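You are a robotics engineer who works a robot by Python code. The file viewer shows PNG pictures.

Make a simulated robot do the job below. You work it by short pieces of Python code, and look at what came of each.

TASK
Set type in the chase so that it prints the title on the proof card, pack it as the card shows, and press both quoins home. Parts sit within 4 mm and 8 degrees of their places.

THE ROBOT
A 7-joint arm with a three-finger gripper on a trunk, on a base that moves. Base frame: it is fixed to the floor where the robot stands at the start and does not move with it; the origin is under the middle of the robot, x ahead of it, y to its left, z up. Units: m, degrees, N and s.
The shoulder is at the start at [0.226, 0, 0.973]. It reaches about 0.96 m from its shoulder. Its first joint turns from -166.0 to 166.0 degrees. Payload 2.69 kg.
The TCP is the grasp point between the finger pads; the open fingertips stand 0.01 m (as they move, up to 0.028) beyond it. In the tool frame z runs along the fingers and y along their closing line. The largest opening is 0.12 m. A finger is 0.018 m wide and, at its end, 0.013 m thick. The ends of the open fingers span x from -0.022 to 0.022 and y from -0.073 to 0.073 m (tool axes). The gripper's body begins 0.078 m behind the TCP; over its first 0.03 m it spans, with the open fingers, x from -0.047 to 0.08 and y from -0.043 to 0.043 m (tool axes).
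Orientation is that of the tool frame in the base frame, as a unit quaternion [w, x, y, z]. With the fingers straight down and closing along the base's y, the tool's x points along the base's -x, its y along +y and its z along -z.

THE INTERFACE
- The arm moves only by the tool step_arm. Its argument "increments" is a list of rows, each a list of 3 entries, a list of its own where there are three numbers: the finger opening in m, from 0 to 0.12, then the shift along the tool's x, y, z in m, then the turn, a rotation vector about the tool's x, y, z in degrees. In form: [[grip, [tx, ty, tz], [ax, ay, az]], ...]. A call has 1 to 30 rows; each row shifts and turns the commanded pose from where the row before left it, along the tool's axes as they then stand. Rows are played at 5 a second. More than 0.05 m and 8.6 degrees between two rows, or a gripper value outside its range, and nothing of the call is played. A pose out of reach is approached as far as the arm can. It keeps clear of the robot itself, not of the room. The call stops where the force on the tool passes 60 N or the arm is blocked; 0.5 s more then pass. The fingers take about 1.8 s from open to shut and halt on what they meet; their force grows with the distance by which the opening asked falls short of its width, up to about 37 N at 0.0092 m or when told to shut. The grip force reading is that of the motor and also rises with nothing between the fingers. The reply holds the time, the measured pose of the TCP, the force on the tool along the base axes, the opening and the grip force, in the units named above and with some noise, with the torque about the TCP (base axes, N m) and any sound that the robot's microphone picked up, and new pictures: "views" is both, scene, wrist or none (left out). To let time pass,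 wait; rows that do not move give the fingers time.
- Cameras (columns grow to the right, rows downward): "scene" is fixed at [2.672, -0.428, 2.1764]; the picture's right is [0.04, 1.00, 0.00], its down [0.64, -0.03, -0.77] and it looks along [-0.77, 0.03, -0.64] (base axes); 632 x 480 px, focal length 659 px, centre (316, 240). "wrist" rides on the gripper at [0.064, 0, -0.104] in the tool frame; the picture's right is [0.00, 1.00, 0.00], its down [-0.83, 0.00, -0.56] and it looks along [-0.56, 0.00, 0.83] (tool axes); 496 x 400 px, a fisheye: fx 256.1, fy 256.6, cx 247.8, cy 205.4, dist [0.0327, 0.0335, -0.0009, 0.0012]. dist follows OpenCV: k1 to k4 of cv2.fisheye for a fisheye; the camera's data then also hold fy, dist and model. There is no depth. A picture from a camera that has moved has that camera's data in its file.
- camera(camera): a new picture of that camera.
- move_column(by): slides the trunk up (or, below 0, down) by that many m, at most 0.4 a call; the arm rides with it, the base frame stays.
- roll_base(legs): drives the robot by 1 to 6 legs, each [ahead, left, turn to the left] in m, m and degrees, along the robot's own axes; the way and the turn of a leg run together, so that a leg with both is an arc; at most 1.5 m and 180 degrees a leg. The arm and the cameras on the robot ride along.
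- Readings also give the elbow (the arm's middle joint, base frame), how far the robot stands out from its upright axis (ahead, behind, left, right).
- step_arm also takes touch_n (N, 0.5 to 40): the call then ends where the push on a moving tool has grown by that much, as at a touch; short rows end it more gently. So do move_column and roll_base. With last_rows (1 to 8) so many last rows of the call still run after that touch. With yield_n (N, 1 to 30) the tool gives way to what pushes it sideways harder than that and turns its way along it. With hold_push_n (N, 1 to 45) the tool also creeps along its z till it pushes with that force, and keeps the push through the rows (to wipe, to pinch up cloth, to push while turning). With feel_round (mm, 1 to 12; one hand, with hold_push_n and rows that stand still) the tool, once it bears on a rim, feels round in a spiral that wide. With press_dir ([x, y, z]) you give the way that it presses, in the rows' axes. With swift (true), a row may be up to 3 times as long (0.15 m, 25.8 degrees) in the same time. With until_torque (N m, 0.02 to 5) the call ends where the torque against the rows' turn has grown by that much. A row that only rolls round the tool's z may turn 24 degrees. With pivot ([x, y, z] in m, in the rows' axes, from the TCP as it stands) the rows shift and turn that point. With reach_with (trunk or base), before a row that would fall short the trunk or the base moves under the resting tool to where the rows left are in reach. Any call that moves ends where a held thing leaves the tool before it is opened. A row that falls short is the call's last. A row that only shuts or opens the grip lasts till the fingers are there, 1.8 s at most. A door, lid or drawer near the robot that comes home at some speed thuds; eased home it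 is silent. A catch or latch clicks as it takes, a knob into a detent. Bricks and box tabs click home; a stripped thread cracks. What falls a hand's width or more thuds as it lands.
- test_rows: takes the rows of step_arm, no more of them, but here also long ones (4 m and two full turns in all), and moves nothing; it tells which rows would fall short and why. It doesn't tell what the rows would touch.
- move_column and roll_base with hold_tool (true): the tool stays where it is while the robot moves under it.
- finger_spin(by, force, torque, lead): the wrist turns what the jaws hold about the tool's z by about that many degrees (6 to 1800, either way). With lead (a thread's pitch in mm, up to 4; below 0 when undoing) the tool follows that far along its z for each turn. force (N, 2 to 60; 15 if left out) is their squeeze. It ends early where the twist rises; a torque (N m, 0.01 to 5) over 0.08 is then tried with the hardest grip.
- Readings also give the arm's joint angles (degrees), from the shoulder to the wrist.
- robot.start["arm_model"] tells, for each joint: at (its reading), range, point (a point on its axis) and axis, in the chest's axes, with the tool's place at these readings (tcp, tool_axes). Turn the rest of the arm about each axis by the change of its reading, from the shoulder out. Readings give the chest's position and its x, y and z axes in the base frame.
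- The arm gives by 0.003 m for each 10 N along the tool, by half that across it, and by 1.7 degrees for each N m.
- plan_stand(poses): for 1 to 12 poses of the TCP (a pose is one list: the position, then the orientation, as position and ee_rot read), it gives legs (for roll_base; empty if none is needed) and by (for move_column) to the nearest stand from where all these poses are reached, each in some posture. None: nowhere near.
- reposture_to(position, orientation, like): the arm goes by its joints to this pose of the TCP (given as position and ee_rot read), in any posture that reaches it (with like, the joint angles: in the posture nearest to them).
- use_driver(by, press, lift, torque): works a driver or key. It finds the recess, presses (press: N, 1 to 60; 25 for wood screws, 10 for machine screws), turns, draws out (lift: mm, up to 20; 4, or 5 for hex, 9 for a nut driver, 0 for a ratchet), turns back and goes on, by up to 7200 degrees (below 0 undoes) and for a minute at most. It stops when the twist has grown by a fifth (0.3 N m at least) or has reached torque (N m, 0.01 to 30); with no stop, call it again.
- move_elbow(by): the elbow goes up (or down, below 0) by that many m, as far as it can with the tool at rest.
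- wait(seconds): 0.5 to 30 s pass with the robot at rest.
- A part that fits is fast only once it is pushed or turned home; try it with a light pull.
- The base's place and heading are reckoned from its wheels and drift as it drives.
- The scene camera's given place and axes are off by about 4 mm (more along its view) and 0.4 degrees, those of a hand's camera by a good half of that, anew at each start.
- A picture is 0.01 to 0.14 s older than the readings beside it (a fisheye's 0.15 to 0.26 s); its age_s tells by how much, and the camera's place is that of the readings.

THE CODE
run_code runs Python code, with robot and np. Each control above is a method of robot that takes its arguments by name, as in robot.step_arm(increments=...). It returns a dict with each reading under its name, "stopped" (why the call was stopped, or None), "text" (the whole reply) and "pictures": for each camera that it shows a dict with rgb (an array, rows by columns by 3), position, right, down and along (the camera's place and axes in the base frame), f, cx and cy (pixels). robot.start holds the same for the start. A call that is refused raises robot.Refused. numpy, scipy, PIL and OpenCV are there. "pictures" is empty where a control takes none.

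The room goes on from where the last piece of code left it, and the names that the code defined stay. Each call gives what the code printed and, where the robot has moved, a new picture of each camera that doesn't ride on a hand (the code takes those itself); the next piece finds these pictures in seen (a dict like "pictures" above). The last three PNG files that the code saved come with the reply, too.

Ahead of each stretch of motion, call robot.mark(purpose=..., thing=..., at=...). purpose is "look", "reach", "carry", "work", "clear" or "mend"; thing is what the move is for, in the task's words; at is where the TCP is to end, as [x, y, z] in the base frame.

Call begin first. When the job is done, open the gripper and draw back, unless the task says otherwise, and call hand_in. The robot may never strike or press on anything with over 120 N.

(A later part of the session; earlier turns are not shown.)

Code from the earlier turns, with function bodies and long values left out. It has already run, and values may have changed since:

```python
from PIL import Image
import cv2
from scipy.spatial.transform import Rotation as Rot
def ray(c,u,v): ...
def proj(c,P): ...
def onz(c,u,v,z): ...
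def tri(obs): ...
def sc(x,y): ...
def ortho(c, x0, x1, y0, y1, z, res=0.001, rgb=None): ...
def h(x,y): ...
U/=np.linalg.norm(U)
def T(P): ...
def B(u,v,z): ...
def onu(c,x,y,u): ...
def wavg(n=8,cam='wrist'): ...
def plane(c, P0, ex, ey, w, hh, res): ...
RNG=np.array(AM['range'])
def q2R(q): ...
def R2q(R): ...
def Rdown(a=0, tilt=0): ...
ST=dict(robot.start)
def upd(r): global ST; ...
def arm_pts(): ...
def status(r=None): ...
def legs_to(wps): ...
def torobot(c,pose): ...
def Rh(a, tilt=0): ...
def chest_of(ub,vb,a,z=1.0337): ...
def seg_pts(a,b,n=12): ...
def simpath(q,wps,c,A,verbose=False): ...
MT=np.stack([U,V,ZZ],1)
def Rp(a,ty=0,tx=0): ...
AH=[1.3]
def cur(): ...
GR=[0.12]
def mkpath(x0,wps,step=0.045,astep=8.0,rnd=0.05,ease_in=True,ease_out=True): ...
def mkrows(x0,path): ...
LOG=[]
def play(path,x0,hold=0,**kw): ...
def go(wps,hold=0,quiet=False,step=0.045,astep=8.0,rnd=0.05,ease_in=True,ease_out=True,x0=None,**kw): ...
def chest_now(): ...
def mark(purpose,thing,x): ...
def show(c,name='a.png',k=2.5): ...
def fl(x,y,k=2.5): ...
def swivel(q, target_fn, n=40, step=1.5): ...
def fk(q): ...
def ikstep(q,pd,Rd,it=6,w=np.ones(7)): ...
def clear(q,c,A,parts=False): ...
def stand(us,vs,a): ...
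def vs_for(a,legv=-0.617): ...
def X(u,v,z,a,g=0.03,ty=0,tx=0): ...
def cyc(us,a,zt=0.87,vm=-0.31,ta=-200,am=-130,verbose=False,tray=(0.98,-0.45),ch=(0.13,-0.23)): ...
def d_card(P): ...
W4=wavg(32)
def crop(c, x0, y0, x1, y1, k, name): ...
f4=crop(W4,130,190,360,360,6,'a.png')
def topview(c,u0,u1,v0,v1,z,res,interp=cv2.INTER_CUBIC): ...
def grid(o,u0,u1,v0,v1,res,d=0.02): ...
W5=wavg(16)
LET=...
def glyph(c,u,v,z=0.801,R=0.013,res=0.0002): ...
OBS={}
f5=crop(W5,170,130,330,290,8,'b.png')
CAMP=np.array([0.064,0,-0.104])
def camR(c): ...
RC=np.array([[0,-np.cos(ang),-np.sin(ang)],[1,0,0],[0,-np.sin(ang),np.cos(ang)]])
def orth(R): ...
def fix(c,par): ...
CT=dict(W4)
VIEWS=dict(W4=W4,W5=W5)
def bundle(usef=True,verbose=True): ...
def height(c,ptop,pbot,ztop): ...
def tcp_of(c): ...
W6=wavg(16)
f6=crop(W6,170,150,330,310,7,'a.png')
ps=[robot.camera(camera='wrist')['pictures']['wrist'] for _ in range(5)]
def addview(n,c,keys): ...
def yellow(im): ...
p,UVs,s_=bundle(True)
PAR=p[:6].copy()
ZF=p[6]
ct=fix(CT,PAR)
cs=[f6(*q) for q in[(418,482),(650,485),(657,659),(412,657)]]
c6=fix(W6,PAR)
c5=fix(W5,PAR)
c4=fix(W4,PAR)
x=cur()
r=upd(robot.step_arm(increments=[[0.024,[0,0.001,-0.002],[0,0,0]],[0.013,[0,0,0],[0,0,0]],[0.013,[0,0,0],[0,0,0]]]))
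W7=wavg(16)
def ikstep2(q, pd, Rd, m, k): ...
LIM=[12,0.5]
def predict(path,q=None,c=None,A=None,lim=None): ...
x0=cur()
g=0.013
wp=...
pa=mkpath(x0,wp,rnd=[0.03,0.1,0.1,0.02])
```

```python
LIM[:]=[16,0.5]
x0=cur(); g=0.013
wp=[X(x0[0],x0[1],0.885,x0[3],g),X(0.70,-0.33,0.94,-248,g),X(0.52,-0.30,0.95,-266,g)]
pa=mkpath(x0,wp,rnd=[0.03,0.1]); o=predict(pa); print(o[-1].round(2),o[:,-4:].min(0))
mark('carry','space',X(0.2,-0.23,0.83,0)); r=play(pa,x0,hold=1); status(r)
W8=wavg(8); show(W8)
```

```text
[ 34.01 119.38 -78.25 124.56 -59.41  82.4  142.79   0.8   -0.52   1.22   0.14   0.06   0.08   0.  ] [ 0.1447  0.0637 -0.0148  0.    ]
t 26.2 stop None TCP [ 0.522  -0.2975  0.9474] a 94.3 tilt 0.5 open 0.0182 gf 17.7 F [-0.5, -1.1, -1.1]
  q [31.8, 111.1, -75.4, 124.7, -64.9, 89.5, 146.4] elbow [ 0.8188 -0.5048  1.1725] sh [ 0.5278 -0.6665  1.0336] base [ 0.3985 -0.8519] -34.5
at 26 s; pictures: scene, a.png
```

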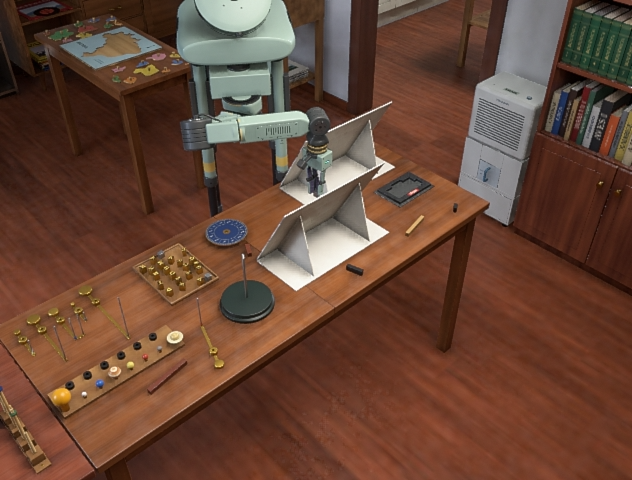

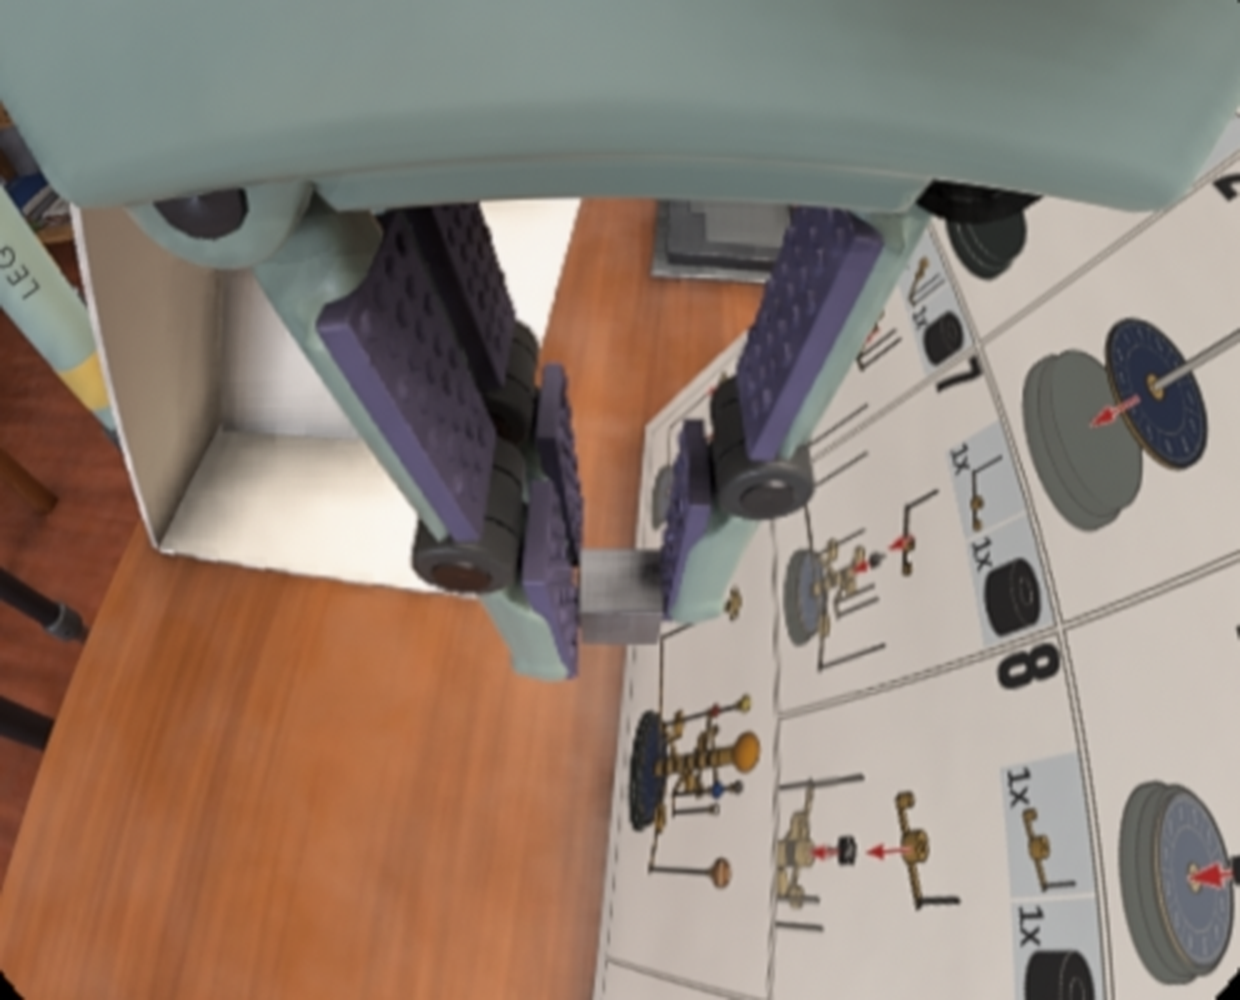

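```python
c8=fix(W8,PAR); ZT=0.783
for n,q in dict(c1fr=(160,551),c1r=(470,600),c2fl=(646,428),c2f=(596,990),plate=(653,275),plate2=(760,281),c1back=(580,205),edge=(140,520),edge2=(5,900)).items(): print(n,T(onz(c8,*fl(*q),ZT)))
P=T(onz(c8,*fl(160,551),ZT)); o_,d_=ray(c8,*fl(78,210)); t_=(P[0]-T(o_)[0])/(d_@U); Q=T(o_+d_*t_); print(Q,'lean',np.degrees(np.arctan2(Q[1]-P[1],Q[2]-P[2])))
P=T(onz(c8,*fl(646,428),ZT)); o_,d_=ray(c8,*fl(925,220)); t_=(P[0]-T(o_)[0])/(d_@U); Q=T(o_+d_*t_); print(Q,'lean',np.degrees(np.arctan2(Q[1]-P[1],Q[2]-P[2])))
for m in(12,14,16,18,20,25):
    for k in(0.5,1.0,2.0,3.0):
        es=[]
        for q_,pa,st in LOG:
            o=predict(pa,q_,T(st['chest position']),MT.T@np.array(st['chest axes']).T,(m,k)); es.append(float(round(o[-1,2]-st['joint angles'][2],1)))
        print(m,k,es)
```

```text
c1fr [ 0.469  -0.5538  0.783 ]
c1r [ 0.474  -0.3709  0.783 ]
c2fl [ 0.3689 -0.2968  0.783 ]
c2f [ 0.6305 -0.2985  0.783 ]
plate [ 0.2387 -0.2992  0.783 ]
plate2 [ 0.2365 -0.2276  0.783 ]
c1back [ 0.1552 -0.3584  0.783 ]
edge [ 0.452  -0.5788  0.783 ]
edge2 [ 0.6619 -0.5772  0.783 ]
[ 0.469  -0.4386  0.9875] lean 29.40116784594947
[ 0.3689 -0.1939  0.9245] lean 36.03383050087601
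12 0.5 [-0.2, 3.7, 0.1, 0.2, -3.0]
12 1.0 [-0.3, 1.1, 0.1, 0.2, -1.3]
12 2.0 [-0.2, -0.2, 0.1, 0.2, -0.1]
12 3.0 [0.1, -0.5, 0.1, 0.2, 0.2]
14 0.5 [-0.2, 2.1, 0.1, 0.2, -2.9]
14 1.0 [-0.3, -0.6, 0.1, 0.2, -0.4]
14 2.0 [-0.2, -2.0, 0.1, 0.2, 0.8]
14 3.0 [0.1, -2.2, 0.1, 0.2, 1.1]
16 0.5 [-0.2, 1.1, -0.2, 0.2, -2.1]
16 1.0 [-0.3, -2.3, -0.5, 0.2, 0.5]
16 2.0 [-0.3, -2.7, -1.0, 0.2, 1.7]
16 3.0 [0.1, -2.9, -1.3, 0.2, 2.0]
18 0.5 [-0.2, -0.3, -1.0, 0.2, -1.3]
18 1.0 [-0.3, -2.8, -1.7, 0.2, 1.4]
18 2.0 [-0.3, -3.0, -2.1, 0.2, 2.6]
18 3.0 [0.1, -3.1, -2.0, 0.2, 2.9]
20 0.5 [-0.2, -1.5, -1.1, 0.2, -0.4]
20 1.0 [-0.3, -2.8, -0.9, 0.2, 2.3]
20 2.0 [-0.3, -3.0, -0.7, 0.2, 3.5]
20 3.0 [0.1, -3.1, -0.7, 0.2, 3.4]
25 0.5 [-0.2, -1.6, 1.5, 0.9, 1.7]
25 1.0 [-0.3, -2.8, 2.2, 1.4, 3.1]
25 2.0 [-0.3, -2.9, 2.5, 2.0, 3.2]
25 3.0 [0.1, -3.2, 2.6, 2.8, 7.0]
at 26 s; pictures: none, as the robot has not moved
```

```python
LIM[:]=[12,2.0]
CARDS=[(0.045,0.473,-0.556,-0.405,-0.36),(0.365,0.795,-0.298,-0.149,-0.105)]
x0=cur()
wp=[X(0.34,-0.28,0.94,-270,g),X(0.185,-0.217,0.875,-270,g)]
pa=mkpath(x0,wp,rnd=[0.1]); o=predict(pa); print(np.c_[pa[:,:4],o].round(2))
print(robot.test_rows(increments=mkrows(x0,pa))['text'])
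if o[:,-4].min()>0.05 and o[:,-3].min()>0.035:
    r=play(pa,x0,hold=1); status(r)
    W9=wavg(16); show(W9)
```

```text
[[   0.5    -0.3     0.95 -266.18   28.36  112.06  -76.23  124.08  -64.55   88.66  149.47    0.81   -0.49    1.18    0.14    0.06    0.08    0.  ]
 [   0.46   -0.29    0.94 -267.17   21.48  113.66  -78.06  122.5   -64.06   87.01  155.19    0.78   -0.46    1.18    0.13    0.05    0.08    0.  ]
 [   0.42   -0.29    0.94 -268.15   14.09  113.8   -79.63  120.11  -64.51   86.71  160.81    0.75   -0.43    1.18    0.13    0.05    0.08    0.  ]
 [   0.38   -0.28    0.94 -268.97    6.57  113.6   -81.81  116.81  -65.42   86.42  165.35    0.72   -0.4     1.18    0.13    0.04    0.08    0.  ]
 [   0.34   -0.27    0.93 -269.56   -0.75  114.21  -85.28  112.61  -65.89   84.97  168.07    0.68   -0.38    1.18    0.13    0.03    0.08    0.  ]
 [   0.3    -0.26    0.92 -269.89   -7.98  114.28  -89.25  107.55  -66.54   83.55  169.47    0.64   -0.36    1.18    0.13    0.05    0.08    0.  ]
 [   0.26   -0.25    0.91 -270.    -15.02  113.74  -93.41  101.69  -67.25   82.25  169.65    0.61   -0.34    1.18    0.12    0.05    0.08    0.  ]
 [   0.22   -0.23    0.89 -270.    -21.92  112.78  -97.54   95.03  -67.69   81.12  168.9     0.57   -0.33    1.17    0.09    0.07    0.08    0.  ]
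 [   0.2    -0.22    0.88 -270.    -26.85  112.32 -100.78   89.86  -67.3    80.1   167.8     0.54   -0.33    1.16    0.08    0.08    0.08    0.  ]
 [   0.18   -0.22    0.88 -270.    -29.47  112.55 -103.03   87.09  -66.38   79.15  166.9     0.52   -0.33    1.16    0.07    0.09    0.08    0.  ]]
every row is in reach
at 26 s; pictures: scene
```

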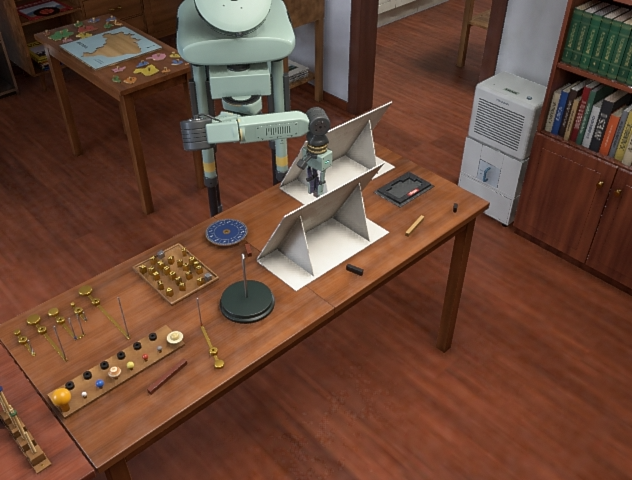

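```python
wp=[X(0.29,-0.288,0.945,-270,g),X(0.185,-0.217,0.875,-270,g)]
pa=mkpath(x0,wp,rnd=[0.07]); o=predict(pa); print(o[-1].round(2),o[:,-4:].min(0))
if o[:,-4].min()>0.05 and o[:,-3].min()>0.035:
    r=play(pa,x0,hold=1); status(r)
    W9=wavg(16); show(W9)
```

```text
[ -29.49  112.62 -103.12   87.09  -66.29   79.07  166.86    0.52   -0.33    1.16    0.07    0.09    0.08    0.  ] [0.0733 0.0511 0.0761 0.    ]
t 28.8 stop None TCP [ 0.1845 -0.2206  0.8797] a 89.8 tilt 0.3 open 0.0182 gf 17.3 F [-1.0, 0.3, 0.0]
  q [-28.2, 109.1, -97.9, 87.8, -70.4, 83.0, 168.8] elbow [ 0.5322 -0.3221  1.1467] sh [ 0.5261 -0.6672  1.0326] base [ 0.3985 -0.8519] -34.5
at 29 s; pictures: scene, a.png
```

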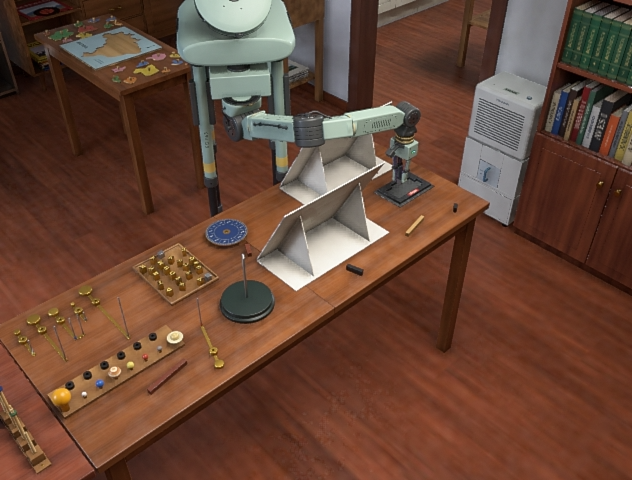

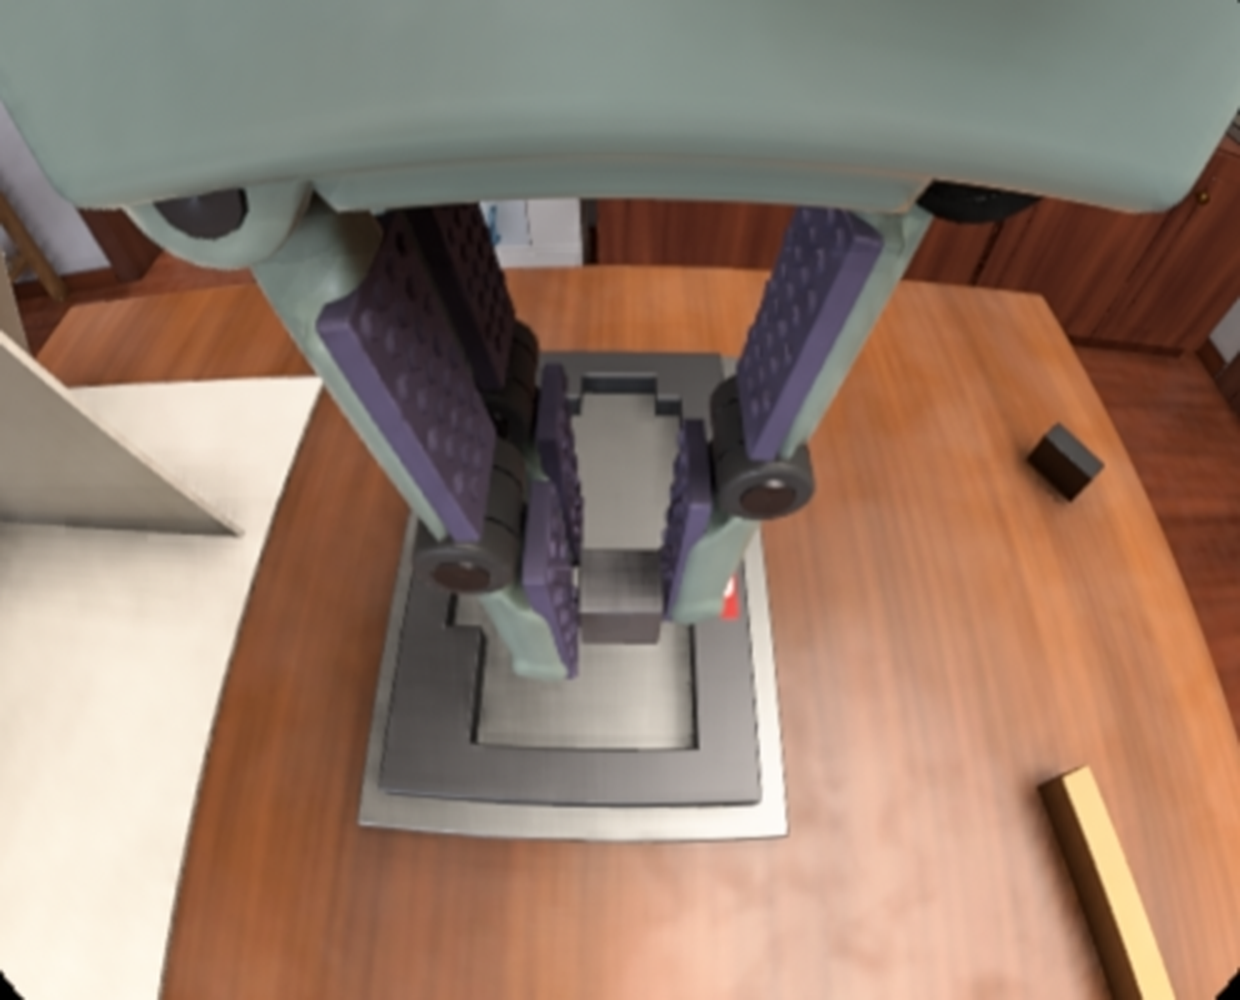

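```python
def pose_x(pos,quat,ah,g=0):
    global ST
    sv=ST; a_=AH[0]; ST=dict(position=pos,ee_rot=quat); AH[0]=ah; x=cur(); ST=sv; AH[0]=a_; return x
def integ(P,R,rows):
    for _,t,rv in rows: P=P+R@np.array(t); R=R@Rot.from_rotvec(np.radians(rv)).as_matrix()
    return P,R
xa=pose_x([1.103,-0.7613,0.9575],[0,0.418,0.909,0.001],-90)
seq=[(mkrows(xa,LOG[2][1]),LOG[2][2]),(mkrows(pose_x(LOG[2][2]['position'],LOG[2][2]['ee_rot'],-188),LOG[3][1]),LOG[3][2]),([[0,[0,0.001,-0.002],[0,0,0]]],dict(position=[1.015,-0.7872,0.8252],ee_rot=[-0.002,0.967,0.255,-0.003])),
 (mkrows(pose_x([1.015,-0.7872,0.8252],[-0.002,0.967,0.255,-0.003],-191),LOG[4][1]),LOG[4][2]),(mkrows(pose_x(LOG[4][2]['position'],LOG[4][2]['ee_rot'],-266),LOG[5][1]),LOG[5][2])]
P,R=xa[:3],Rp(*xa[3:6]); Pm,Rm=P,R
for rows,st in seq:
    P,R=integ(P,R,rows); P2,R2=integ(Pm,Rm,rows); Pm,Rm=T(st['position']),MT.T@q2R(st['ee_rot'])
    print('persist',((Pm-P)*1e3).round(1),np.degrees(Rot.from_matrix(Rm@R.T).as_rotvec()).round(2),' resync',((Pm-P2)*1e3).round(1),np.degrees(Rot.from_matrix(Rm@R2.T).as_rotvec()).round(2))
print(P,np.degrees(Rot.from_matrix(R@Rh(-270).T).as_rotvec()),tcp_of(W9))
f9=crop(W9,135,130,325,345,6,'a.png')
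c9=fix(W9,PAR)
o=topview(c9,0.05,0.26,-0.31,-0.16,0.796,0.00015); Image.fromarray(grid(o,0.05,0.26,-0.31,-0.16,0.00015,0.01)).save('b.png')
```

```text
persist [1.1 3.3 0.2] [ 0.16 -0.2  -0.1 ]  resync [1.1 3.3 0.2] [ 0.16 -0.2  -0.1 ]
persist [ 0.6  1.4 -0.3] [-0.05  0.16 -0.06]  resync [-0.6 -2.  -0.5] [-0.21  0.36  0.04]
persist [ 0.4  0.4 -0.6] [-0.05  0.16 -0.06]  resync [-0.3 -1.  -0.3] [0. 0. 0.]
persist [ 3.   3.5 -2.2] [ 0.16 -0.25  0.25]  resync [ 2.   2.5 -2.6] [ 0.21 -0.41  0.31]
persist [ 2.5 -1.4  1.2] [0.27 0.05 0.04]  resync [-0.5 -3.6  4.7] [ 0.11  0.3  -0.2 ]
[ 0.1821 -0.2192  0.8785] [-0.1578  0.2525 -0.2487] (array([ 0.1839, -0.2197,  0.8791]), array([ 0.1204, -0.23  , -0.1235]))
at 29 s; pictures: a.png, b.png
```

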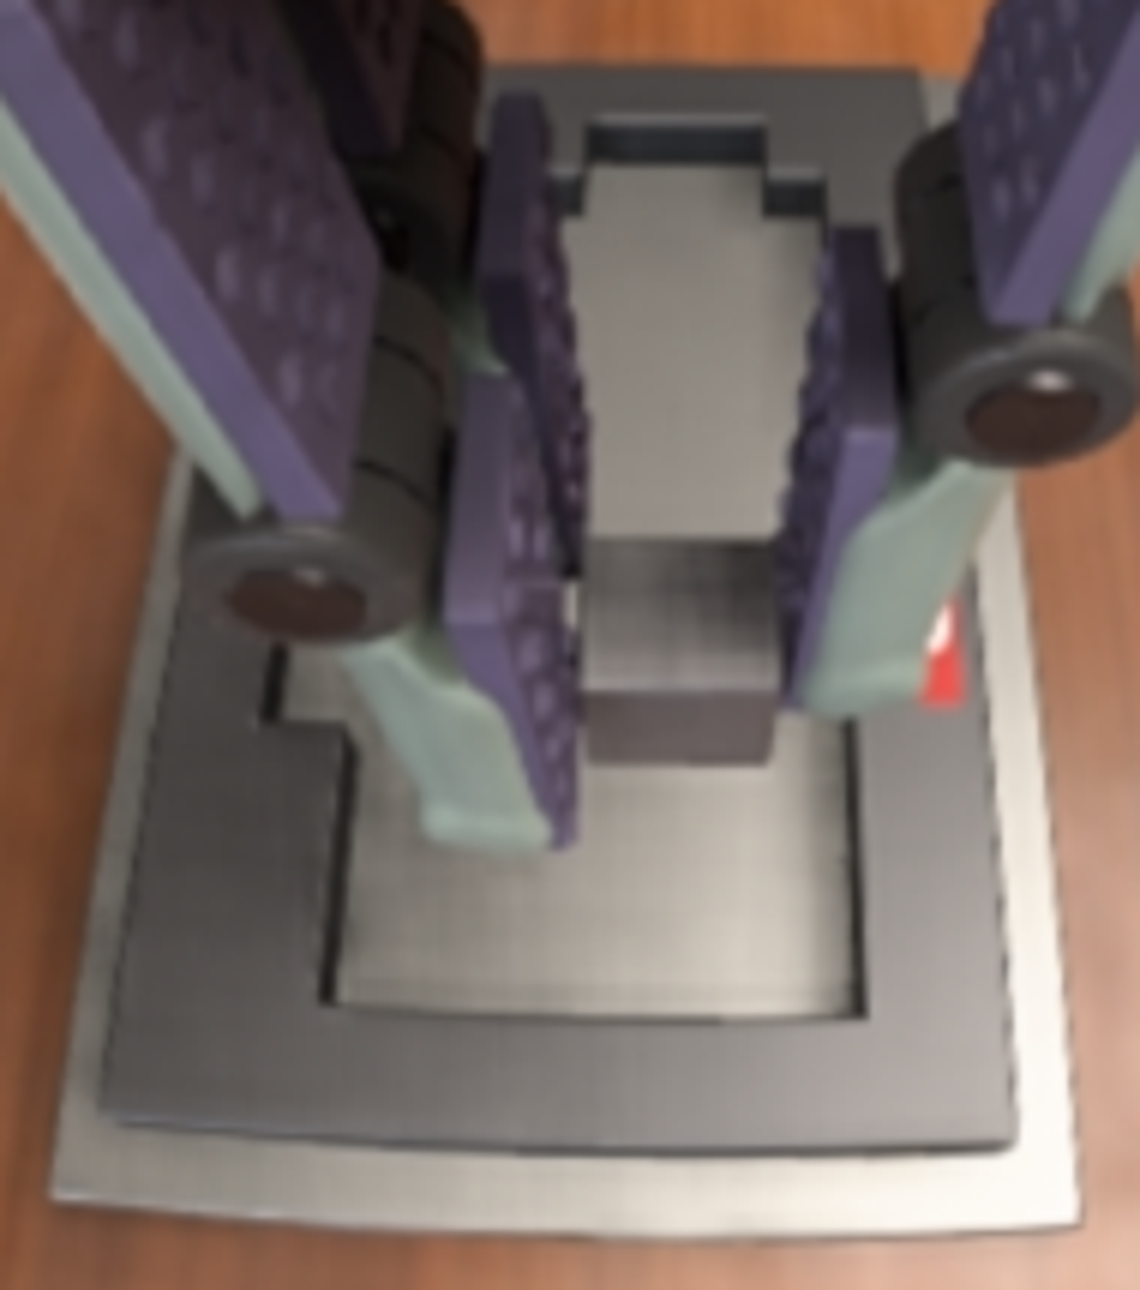

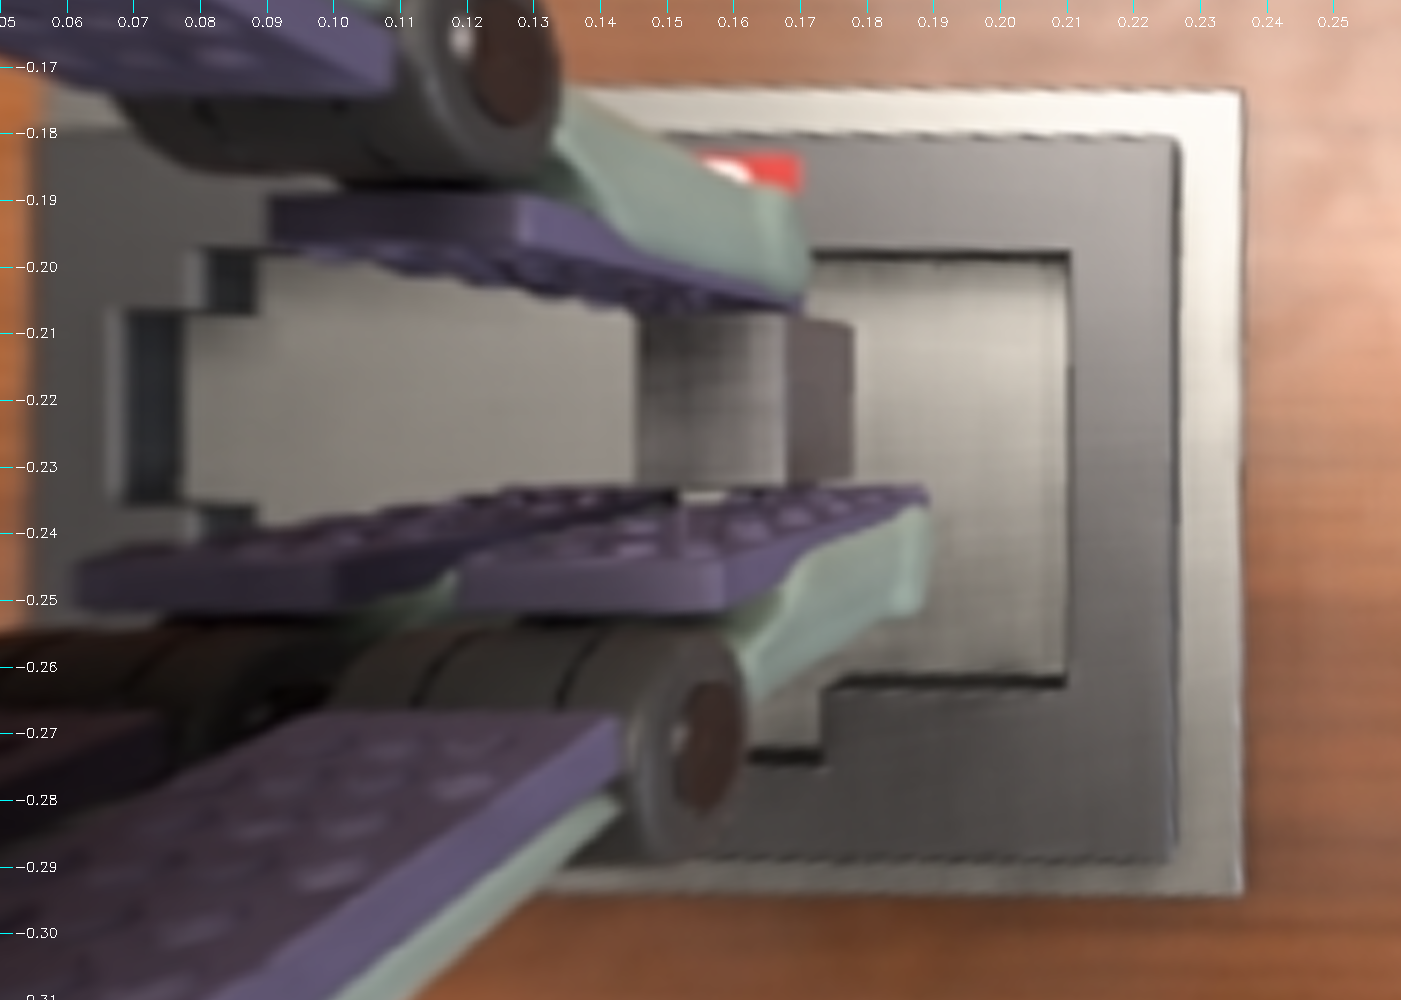

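```python
CMD=dict(P=P.copy(),R=R.copy())
def R2x(R,ah):
    zt=R[:,2]; z0=np.array([0,0,-1.]); ax=np.cross(z0,zt); s_=np.linalg.norm(ax)
    rv=ax/s_*np.arctan2(s_,z0@zt) if s_>1e-9 else np.zeros(3)
    Ry=Rot.from_rotvec(-rv).as_matrix()@R; f=-Ry[:,0]; a=np.degrees(np.arctan2(-f[0],f[1])); a+=360*np.round((ah-a)/360)
    l=np.degrees(Ry.T@rv); return np.array([a,-l[1],l[0]])
def meas():
    c=robot.camera(camera='wrist')['pictures']['wrist']; Rt=orth(camR(c))@RC.T
    P1=T(np.array(c['position'])-Rt@CAMP); P2=T(ST['position']); R1=MT.T@Rt; R2=MT.T@q2R(ST['ee_rot'])
    return (P1+P2)/2, orth(R1+R2)
def xc(): return np.r_[CMD['P'],R2x(CMD['R'],AH[0]),GR[0]]
def xm(): return np.r_[meas()[0],R2x(CMD['R'],AH[0]),GR[0]]
def step(rows,**kw):
    q_=np.array(ST['joint angles']); r=upd(robot.step_arm(increments=rows,**kw))
    if r['stopped'] is None and 'fell short' not in r['text']:
        CMD['P'],CMD['R']=integ(CMD['P'],CMD['R'],rows); GR[0]=rows[-1][0]
    else:
        CMD['P'],Rm=meas(); CMD['Rm']=Rm
        if kw.get('last_rows'): GR[0]=rows[-1][0]
    return r
def play(path,x0,hold=0,**kw):
    rows=mkrows(x0,path)+[[float(path[-1][6]),[0,0,0],[0,0,0]]]*hold; pa=list(path)+[path[-1]]*hold
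    nchunk=int(np.ceil(len(rows)/30)); sz=int(np.ceil(len(rows)/nchunk))
    for i in range(0,len(rows),sz):
        q_=np.array(ST['joint angles'])
        r=step(rows[i:i+sz],**kw); last=pa[min(i+sz,len(rows))-1]; AH[0]=last[3]
        LOG.append((q_,np.array(pa[i:i+sz]),dict(ST)))
        if r['stopped']: break
    return r
def status(r=None):
    P,R=meas(); x=R2x(R,AH[0])
    print('t',ST['time_s'],'stop:',ST['stopped'],'| TCP',P,'a,ty,tx',x.round(1),'m-cmd',((P-CMD['P'])*1e3).round(1),'open',ST['opening'],'gf',ST['grasp_force'],'F',(MT.T@np.array(ST['wrist_force'])).round(1),
      'meanF',(MT.T@np.array(r['mean force'])).round(1) if r is not None and 'mean force' in r else None,'q',ST['joint angles'])
    if r is not None:
        for l in r['text'].split('\n'):
            if any(k in l for k in('sound','short','heard','click','thud','left the')): print('  !!',l)
ct=fix(CT,PAR); cs=[f9(*q) for q in[(585,540),(778,540),(781,690),(582,690)]]
for z_ in(0.018,0.020,0.022):
    A_=np.array([onz(ct,*q,z_) for q in cs]); print(z_,A_[:,0],np.linalg.norm(A_-np.roll(A_,1,0),axis=1),'bottom x',onz(ct,*f9(680,765),z_+0.020)[0])
r=go([X(0.196,-0.210,0.839,-270,g)],x0=xm(),step=0.03,hold=1)
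W10=wavg(16); f10=crop(W10,170,170,330,330,7,'a.png')
```

```text
0.018 [-0.0033 -0.0033  0.0109  0.0109] [0.0143 0.017  0.0143 0.0167] bottom x 0.010449025663093046
0.02 [-0.0044 -0.0044  0.0101  0.0101] [0.0145 0.0173 0.0145 0.017 ] bottom x 0.009737010063036379
0.022 [-0.0054 -0.0054  0.0093  0.0093] [0.0147 0.0176 0.0147 0.0172] bottom x 0.009024994462979698
t 29.7 stop: None | TCP [ 0.1973 -0.2115  0.8406] a,ty,tx [-270.     0.3    0.1] m-cmd [ 3.5 -2.4  2.5] open 0.0182 gf 17.5 F [-0.3 -0.2 -0.3] meanF None q [-26.9, 106.5, -100.6, 88.9, -73.1, 79.9, 168.2]
at 30 s; pictures: scene, a.png
```

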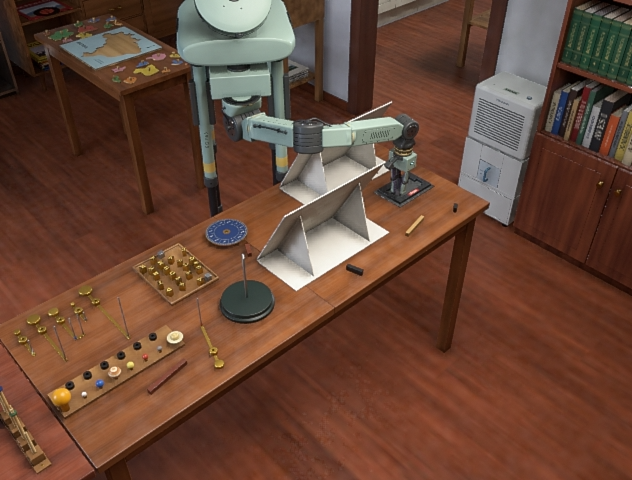

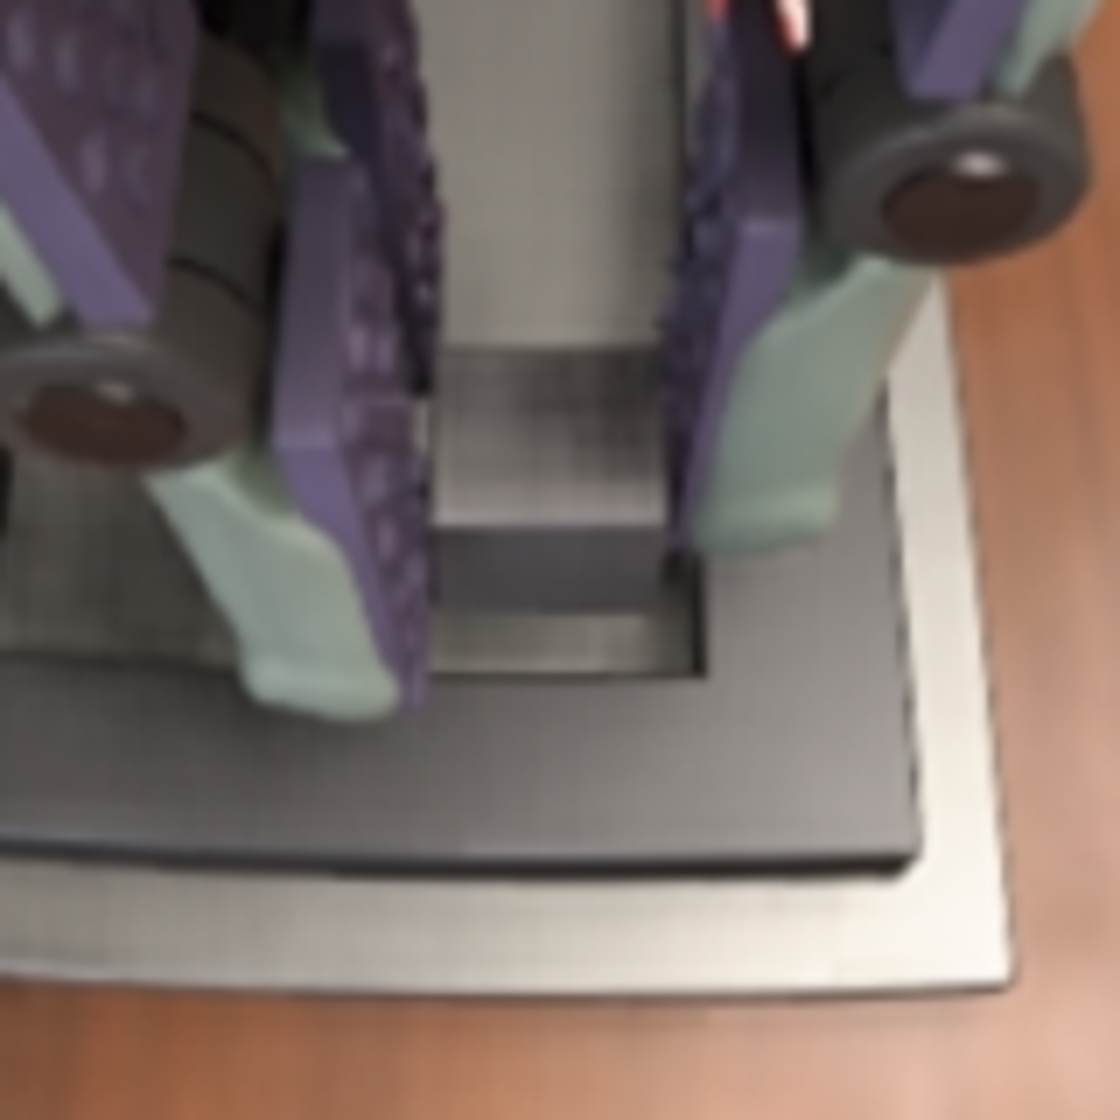

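```python
c10=fix(W10,PAR)
for a_,b_ in [((867,1020),(707,679)),((1017,1140),(921,855)),((1082,1222),(1014,986))]:
    P,e=tri([(c9,*f9(*a_)),(c10,*f10(*b_))]); print(T(P),e)
print([T(onz(c10,*f10(707,679),z_)) for z_ in(0.794,0.797,0.80)], height(c10,f10(921,855),f10(900,877),0.797), height(c9,f9(765,120),f9(760,167),0.797))
def tl(d): return [float(t) for t in CMD['R'].T@np.array(d)]
def rows_lin(d,n,g=None): return [[float(GR[0] if g is None else g),tl(np.array(d)/n),[0,0,0]] for _ in range(n)]
r=step(rows_lin([0,0,-0.009],3)+rows_lin([0,0,-0.012],10),touch_n=2.5); status(r); print(r['text'])
W11=wavg(16); f11=crop(W11,170,170,330,330,7,'a.png')
```

```text
[ 0.2109 -0.1979  0.7969] [array([ 0.3, -0.1]), array([-0.4,  0.1])]
[ 0.2252 -0.1795  0.7907] [array([ 0.3, -0. ]), array([-0.3,  0. ])]
[ 0.2349 -0.1685  0.7757] [array([ 0.3, -0. ]), array([-0.3,  0. ])]
[array([ 0.21  , -0.1978,  0.794 ]), array([ 0.211 , -0.1981,  0.797 ]), array([ 0.2119, -0.1984,  0.8   ])] (np.float64(0.0092), np.float64(0.16)) (np.float64(0.0116), np.float64(0.35))
t 31.8 stop: stopped in row 8: the force on the tool changed by as much as was asked; the commanded pose now lies on the row's line, as far along as the tool got | TCP [ 0.1929 -0.2084  0.8262] a,ty,tx [-270.1    0.3    0.1] m-cmd [0. 0. 0.] open 0.0182 gf 17.1 F [-0.6  0.4 -0.9] meanF None q [-27.7, 105.2, -101.8, 88.1, -74.1, 78.9, 168.0]
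time_s: 31.8
position: [0.7555, -0.0147, 0.826]
ee_rot: [-0.002, 0.907, -0.42, -0.002]
wrist_force: [-0.1, 0.7, -0.9]
ft_torque: [0.01, 0.03, 0.01]
opening: 0.0182
grasp_force: 17.1
joint angles: [-27.7, 105.2, -101.8, 88.1, -74.1, 78.9, 168.0]
elbow: [0.8949, -0.3432, 1.1204]
joints allow a turn about the tool's z of: [10.0, -340.0]
trunk travel left (down, up): [-0.609, 0.004]
robot x, y, heading: [0.3988, -0.5882, 6.0]
stands out: [0.592, 0.306, 0.582, 0.306]
chest position: [0.5225, -0.5751, 1.0326]
chest axes: [[0.995, 0.0997, 0.0], [-0.0997, 0.995, 0.0], [0.0, 0.0, 1.0]]
stopped in row 8: the force on the tool changed by as much as was asked; the commanded pose now lies on the row's line, as far along as the tool got
at 32 s; pictures: scene, a.png
```

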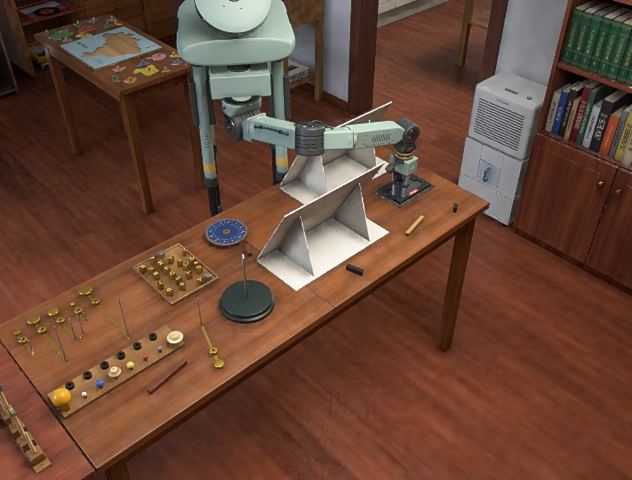

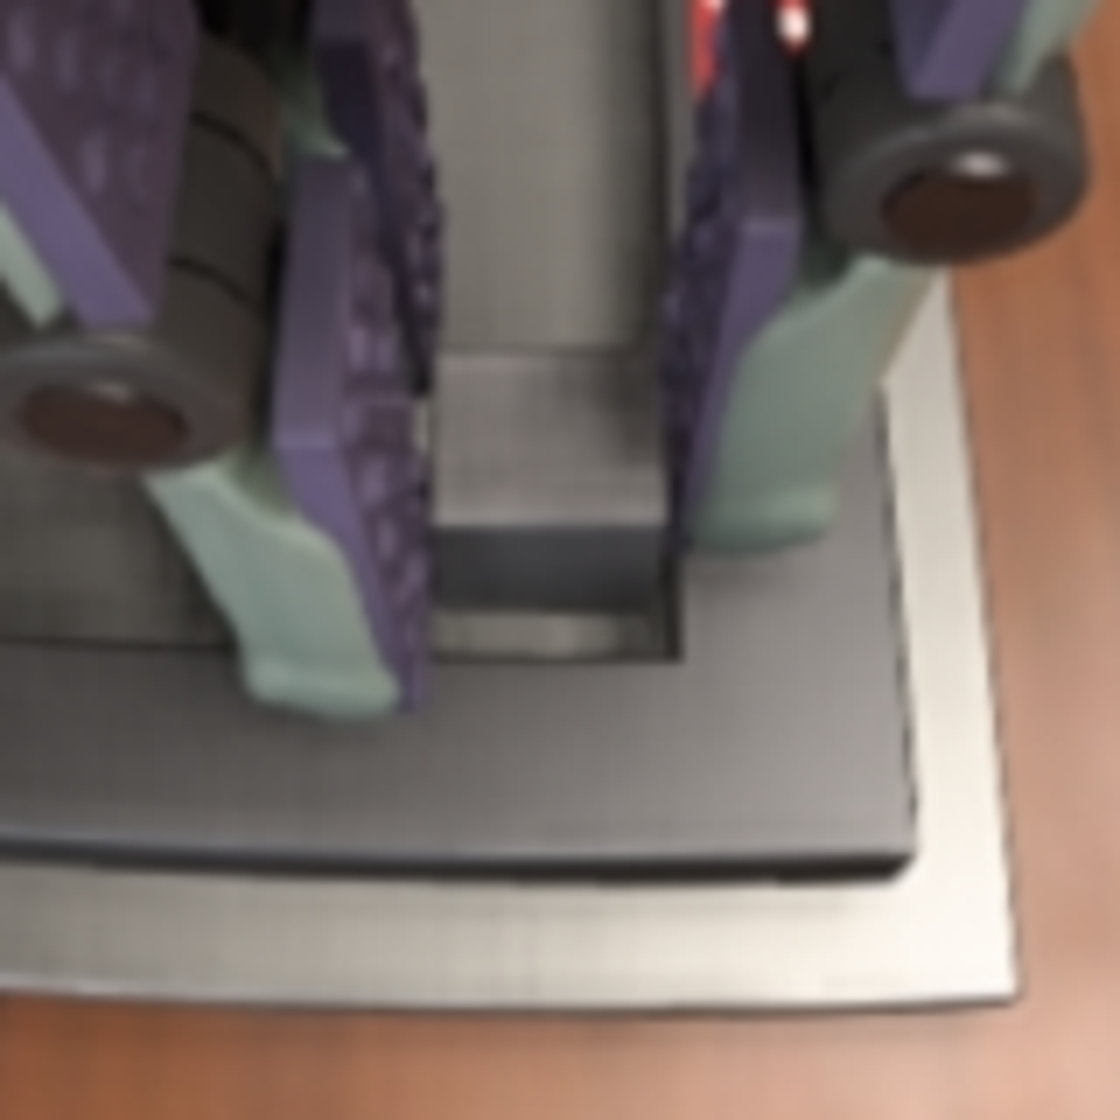

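```python
CMD['P']=np.array([0.1938,-0.2091,0.8262])
def step(rows,**kw):
    r=upd(robot.step_arm(increments=rows,**kw))
    if r['stopped'] is None:
        CMD['P'],CMD['R']=integ(CMD['P'],CMD['R'],rows); GR[0]=rows[-1][0]
    else:
        import re
        k=int(re.search(r'row (\d+)',r['stopped']).group(1)); lr=kw.get('last_rows',0)
        Pm,Rm=meas(); P,R=integ(CMD['P'],CMD['R'],rows[:k-1])
        tail=integ(np.zeros(3),R,rows[-lr:])[0] if lr else np.zeros(3)
        j=k-1
        while j>0 and np.linalg.norm(rows[j][1])<1e-9: j-=1
        d=R@np.array(rows[j][1]); d/=max(np.linalg.norm(d),1e-12)
        CMD['P']=P+d*((Pm-tail-P)@d)+tail; CMD['R']=R; GR[0]=rows[-1][0] if lr else rows[k-1][0]; CMD['touch']=CMD['P']-tail
    return r
def status(r=None):
    P,R=meas(); x=R2x(R,AH[0])
    print('t',ST['time_s'],'stop:',(ST['stopped'] or '-')[:60],'| TCP',P,'a,ty,tx',x.round(1),'m-cmd',((P-CMD['P'])*1e3).round(1),'open',ST['opening'],'gf',ST['grasp_force'],'F',(MT.T@np.array(ST['wrist_force'])).round(1),
      'meanF',(MT.T@np.array(r['mean force'])).round(1) if r is not None and 'mean force' in r else None,'q',ST['joint angles'])
    if r is not None:
        for l in r['text'].split('\n'):
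            if any(k in l for k in('sound','short','heard','click','thud','left the')): print('  !!',l)
r=step(rows_lin([0.004,0,0.0004],2)+rows_lin([0.008,0,0],8),touch_n=2.5); status(r)
r=step(rows_lin([0,0.005,0],5),touch_n=2.5); status(r)
W12=wavg(16); f12=crop(W12,170,170,330,330,7,'a.png')
```

```text
t 33.7 stop: stopped in row 7: the force on the tool changed by as much a | TCP [ 0.201  -0.2088  0.8268] a,ty,tx [-270.     0.3    0. ] m-cmd [0.  0.3 0.2] open 0.0182 gf 17.3 F [-0.5  0.   0. ] meanF None q [-26.6, 105.4, -101.7, 89.2, -74.1, 78.7, 168.0]
t 35.2 stop: stopped in row 5: the force on the tool changed by as much a | TCP [ 0.2008 -0.2078  0.8266] a,ty,tx [-270.1    0.3    0. ] m-cmd [-0.3  0.  -0. ] open 0.0182 gf 17.7 F [-0.8 -0.8  0.5] meanF None q [-26.7, 105.4, -101.7, 88.9, -74.1, 78.7, 167.8]
at 35 s; pictures: scene, a.png
```

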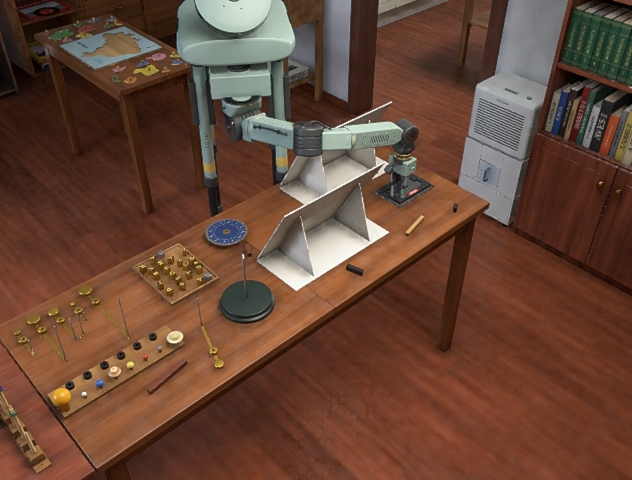

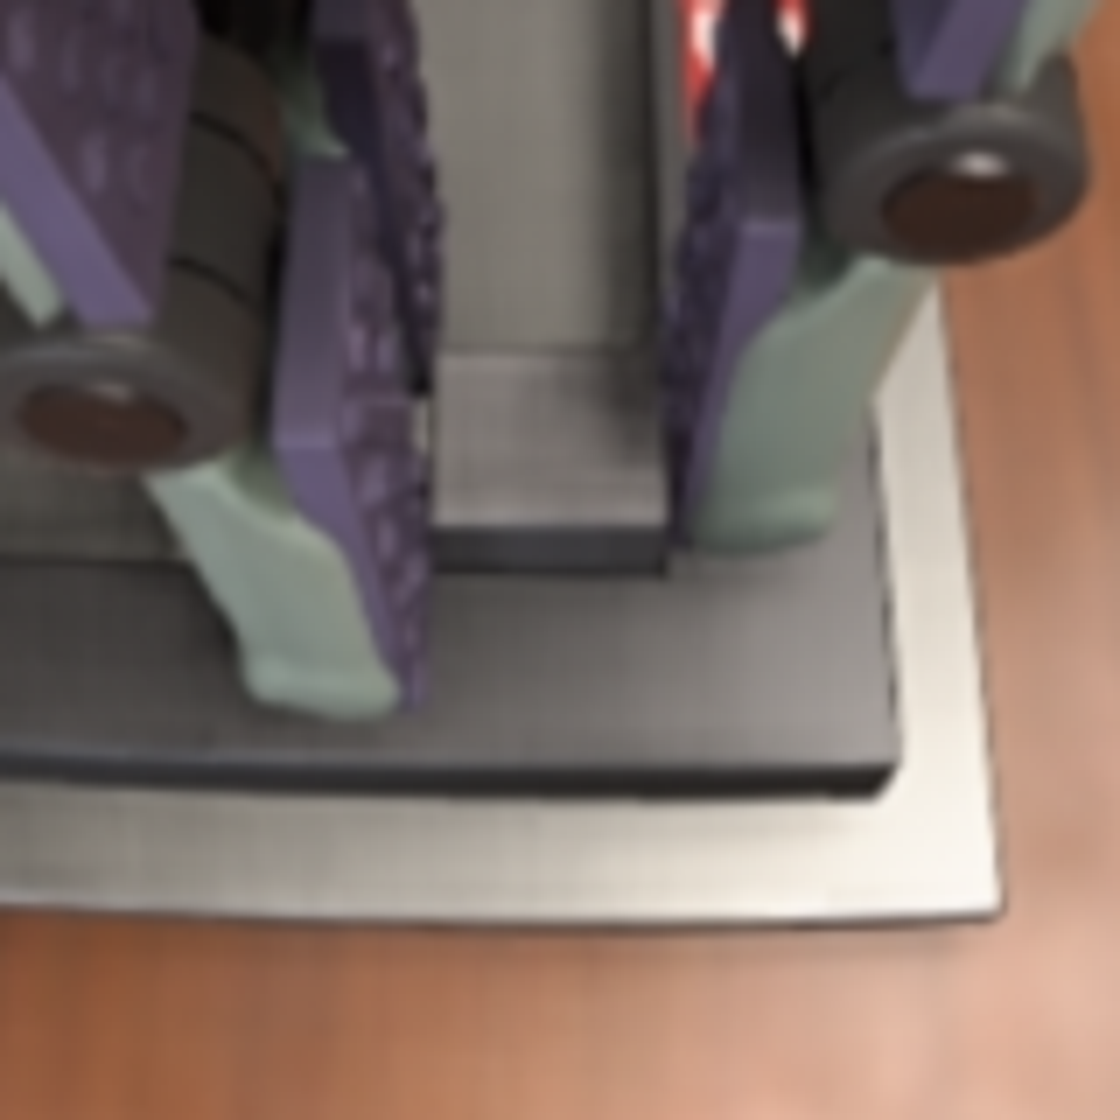

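```python
ZB=0.807; BODY=0.018
WID=dict(C=.0126,A=.0146,N=.0146,T=.0136,O=.0143,S=.0106,D=.0143,E=.0129,R=.0145,s=.0146,U=.0146,P=.012,F=.012,G=.0146,H=.015,B=.013,M=.018)
def facemask(o,space=False):
    o=o.astype(float)+1
    if space: return np.clip((o[...,2]/o[...,0]-0.68)/0.16,0,1)*np.clip((o[...,1]-95)/30,0,1)
    return np.clip((o[...,1]/o[...,0]-0.735)/0.09,0,1)
def corners(u,v,a,w,b=BODY):
    hd=np.array([-np.sin(np.radians(a)),np.cos(np.radians(a))]); rt=np.array([hd[1],-hd[0]])
    return np.array([[u,v]])+np.array([s1*w/2*rt+s2*b/2*hd for s1,s2 in[(-1,1),(1,1),(1,-1),(-1,-1)]])
def fitrect(c,u,v,a,w,z=ZB,space=False,b=BODY,R=0.019,res=0.0002,freew=True,mask=None,freeb=False):
    o=topview(c,u-R,u+R,v-R,v+R,z,res); m=facemask(o,space) if mask is None else mask(o)
    us=u-R+np.arange(o.shape[1])*res; vs=v+R-np.arange(o.shape[0])*res; UU,VV=np.meshgrid(us,vs)
    def cost(p):
        du=UU-u-p[0]*1e-3; dv=VV-v-p[1]*1e-3; an=np.radians(a+p[2]*5); y=-np.sin(an)*du+np.cos(an)*dv; x=np.cos(an)*du+np.sin(an)*dv
        ww=w+p[3]*1e-3*freew; bb=b+p[4]*1e-3*freeb
        ins=np.clip((ww/2-abs(x))/0.0008+0.5,0,1)*np.clip((bb/2-abs(y))/0.0008+0.5,0,1)
        return -(ins*(m-0.5)).sum()+4*p[3]**2+4*p[4]**2
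    from scipy.optimize import minimize
    s_=minimize(cost,np.zeros(5),method='Powell',options=dict(xtol=0.02,ftol=1e-5)); p=s_.x
    out=(u+p[0]*1e-3,v+p[1]*1e-3,a+p[2]*5,w+p[3]*1e-3*freew,b+p[4]*1e-3*freeb)
    cs=corners(*out); pts=np.stack([(cs[:,0]-(u-R))/res,((v+R)-cs[:,1])/res],1)
    o=o.copy(); cv2.polylines(o,[np.round(pts*16).astype(np.int32)],True,(0,255,255),1,cv2.LINE_AA,4); cv2.circle(o,tuple(int(t) for t in (pts[0]+pts[1])/2),3,(255,0,0),-1)
    return out,o[:190,:190]
c4=fix(W4,PAR); cam4=T(c4['position']); TR={}; tiles=[]
L0=dict(LET); L0['sA']=(0.9527,-0.329,0); L0['sB']=(1.0,-0.5235,-80)
for k,(u,v,a) in L0.items():
    P=T(onz(c4,*proj(W4,B(u,v,0.801)),ZF if k[0]!='s' else ZB))
    out,o=fitrect(c4,P[0],P[1],a,WID[k[0]],space=k[0]=='s'); TR[k]=list(out[:4]); cv2.putText(o,k,(3,16),0,0.6,(255,255,255),2); tiles.append(o); print(k,np.round(out[:4],4))
while len(tiles)%6: tiles.append(np.zeros_like(tiles[0]))
Image.fromarray(np.vstack([np.hstack(tiles[i:i+6]) for i in range(0,len(tiles),6)])).save('a.png')
```

```text
D [   1.0802   -0.3538 -156.8843    0.0123]
T [  1.0818  -0.3967 -11.3582   0.0112]
R1 [ 1.0388 -0.3473 40.1982  0.0145]
R2 [  1.0816  -0.4976 -87.5165   0.0128]
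N [  1.0666  -0.4716 -74.0535   0.0133]
A1 [  0.9849  -0.3281 109.8856   0.0139]
A2 [  0.9949  -0.4742 123.412    0.0132]
A3 [  1.0357  -0.5108 120.0573   0.0126]
E [  0.9408  -0.4803 147.9962   0.0118]
C [ 0.9786 -0.4145 29.5204  0.0122]
S1 [ 0.9496 -0.3983 75.6474  0.0102]
S2 [ 0.983  -0.4426 54.9056  0.0092]
O [  0.948   -0.4248 111.6693   0.0144]
U [  0.9567  -0.3752 -89.9681   0.0136]
P [  0.995   -0.3752 -93.0624   0.0119]
F [  1.033   -0.3755 -91.2725   0.0108]
G [  1.0325  -0.4079 -83.1087   0.0165]
H [  1.0323  -0.4419 -88.8219   0.0144]
B [  1.0696  -0.4423 -95.5711   0.0116]
M [  1.0317  -0.4747 -91.3351   0.0164]
sA [ 0.9548 -0.3312  1.1101  0.0158]
sB [  1.0013  -0.5192 -82.0248   0.0151]
at 35 s; pictures: a.png
```

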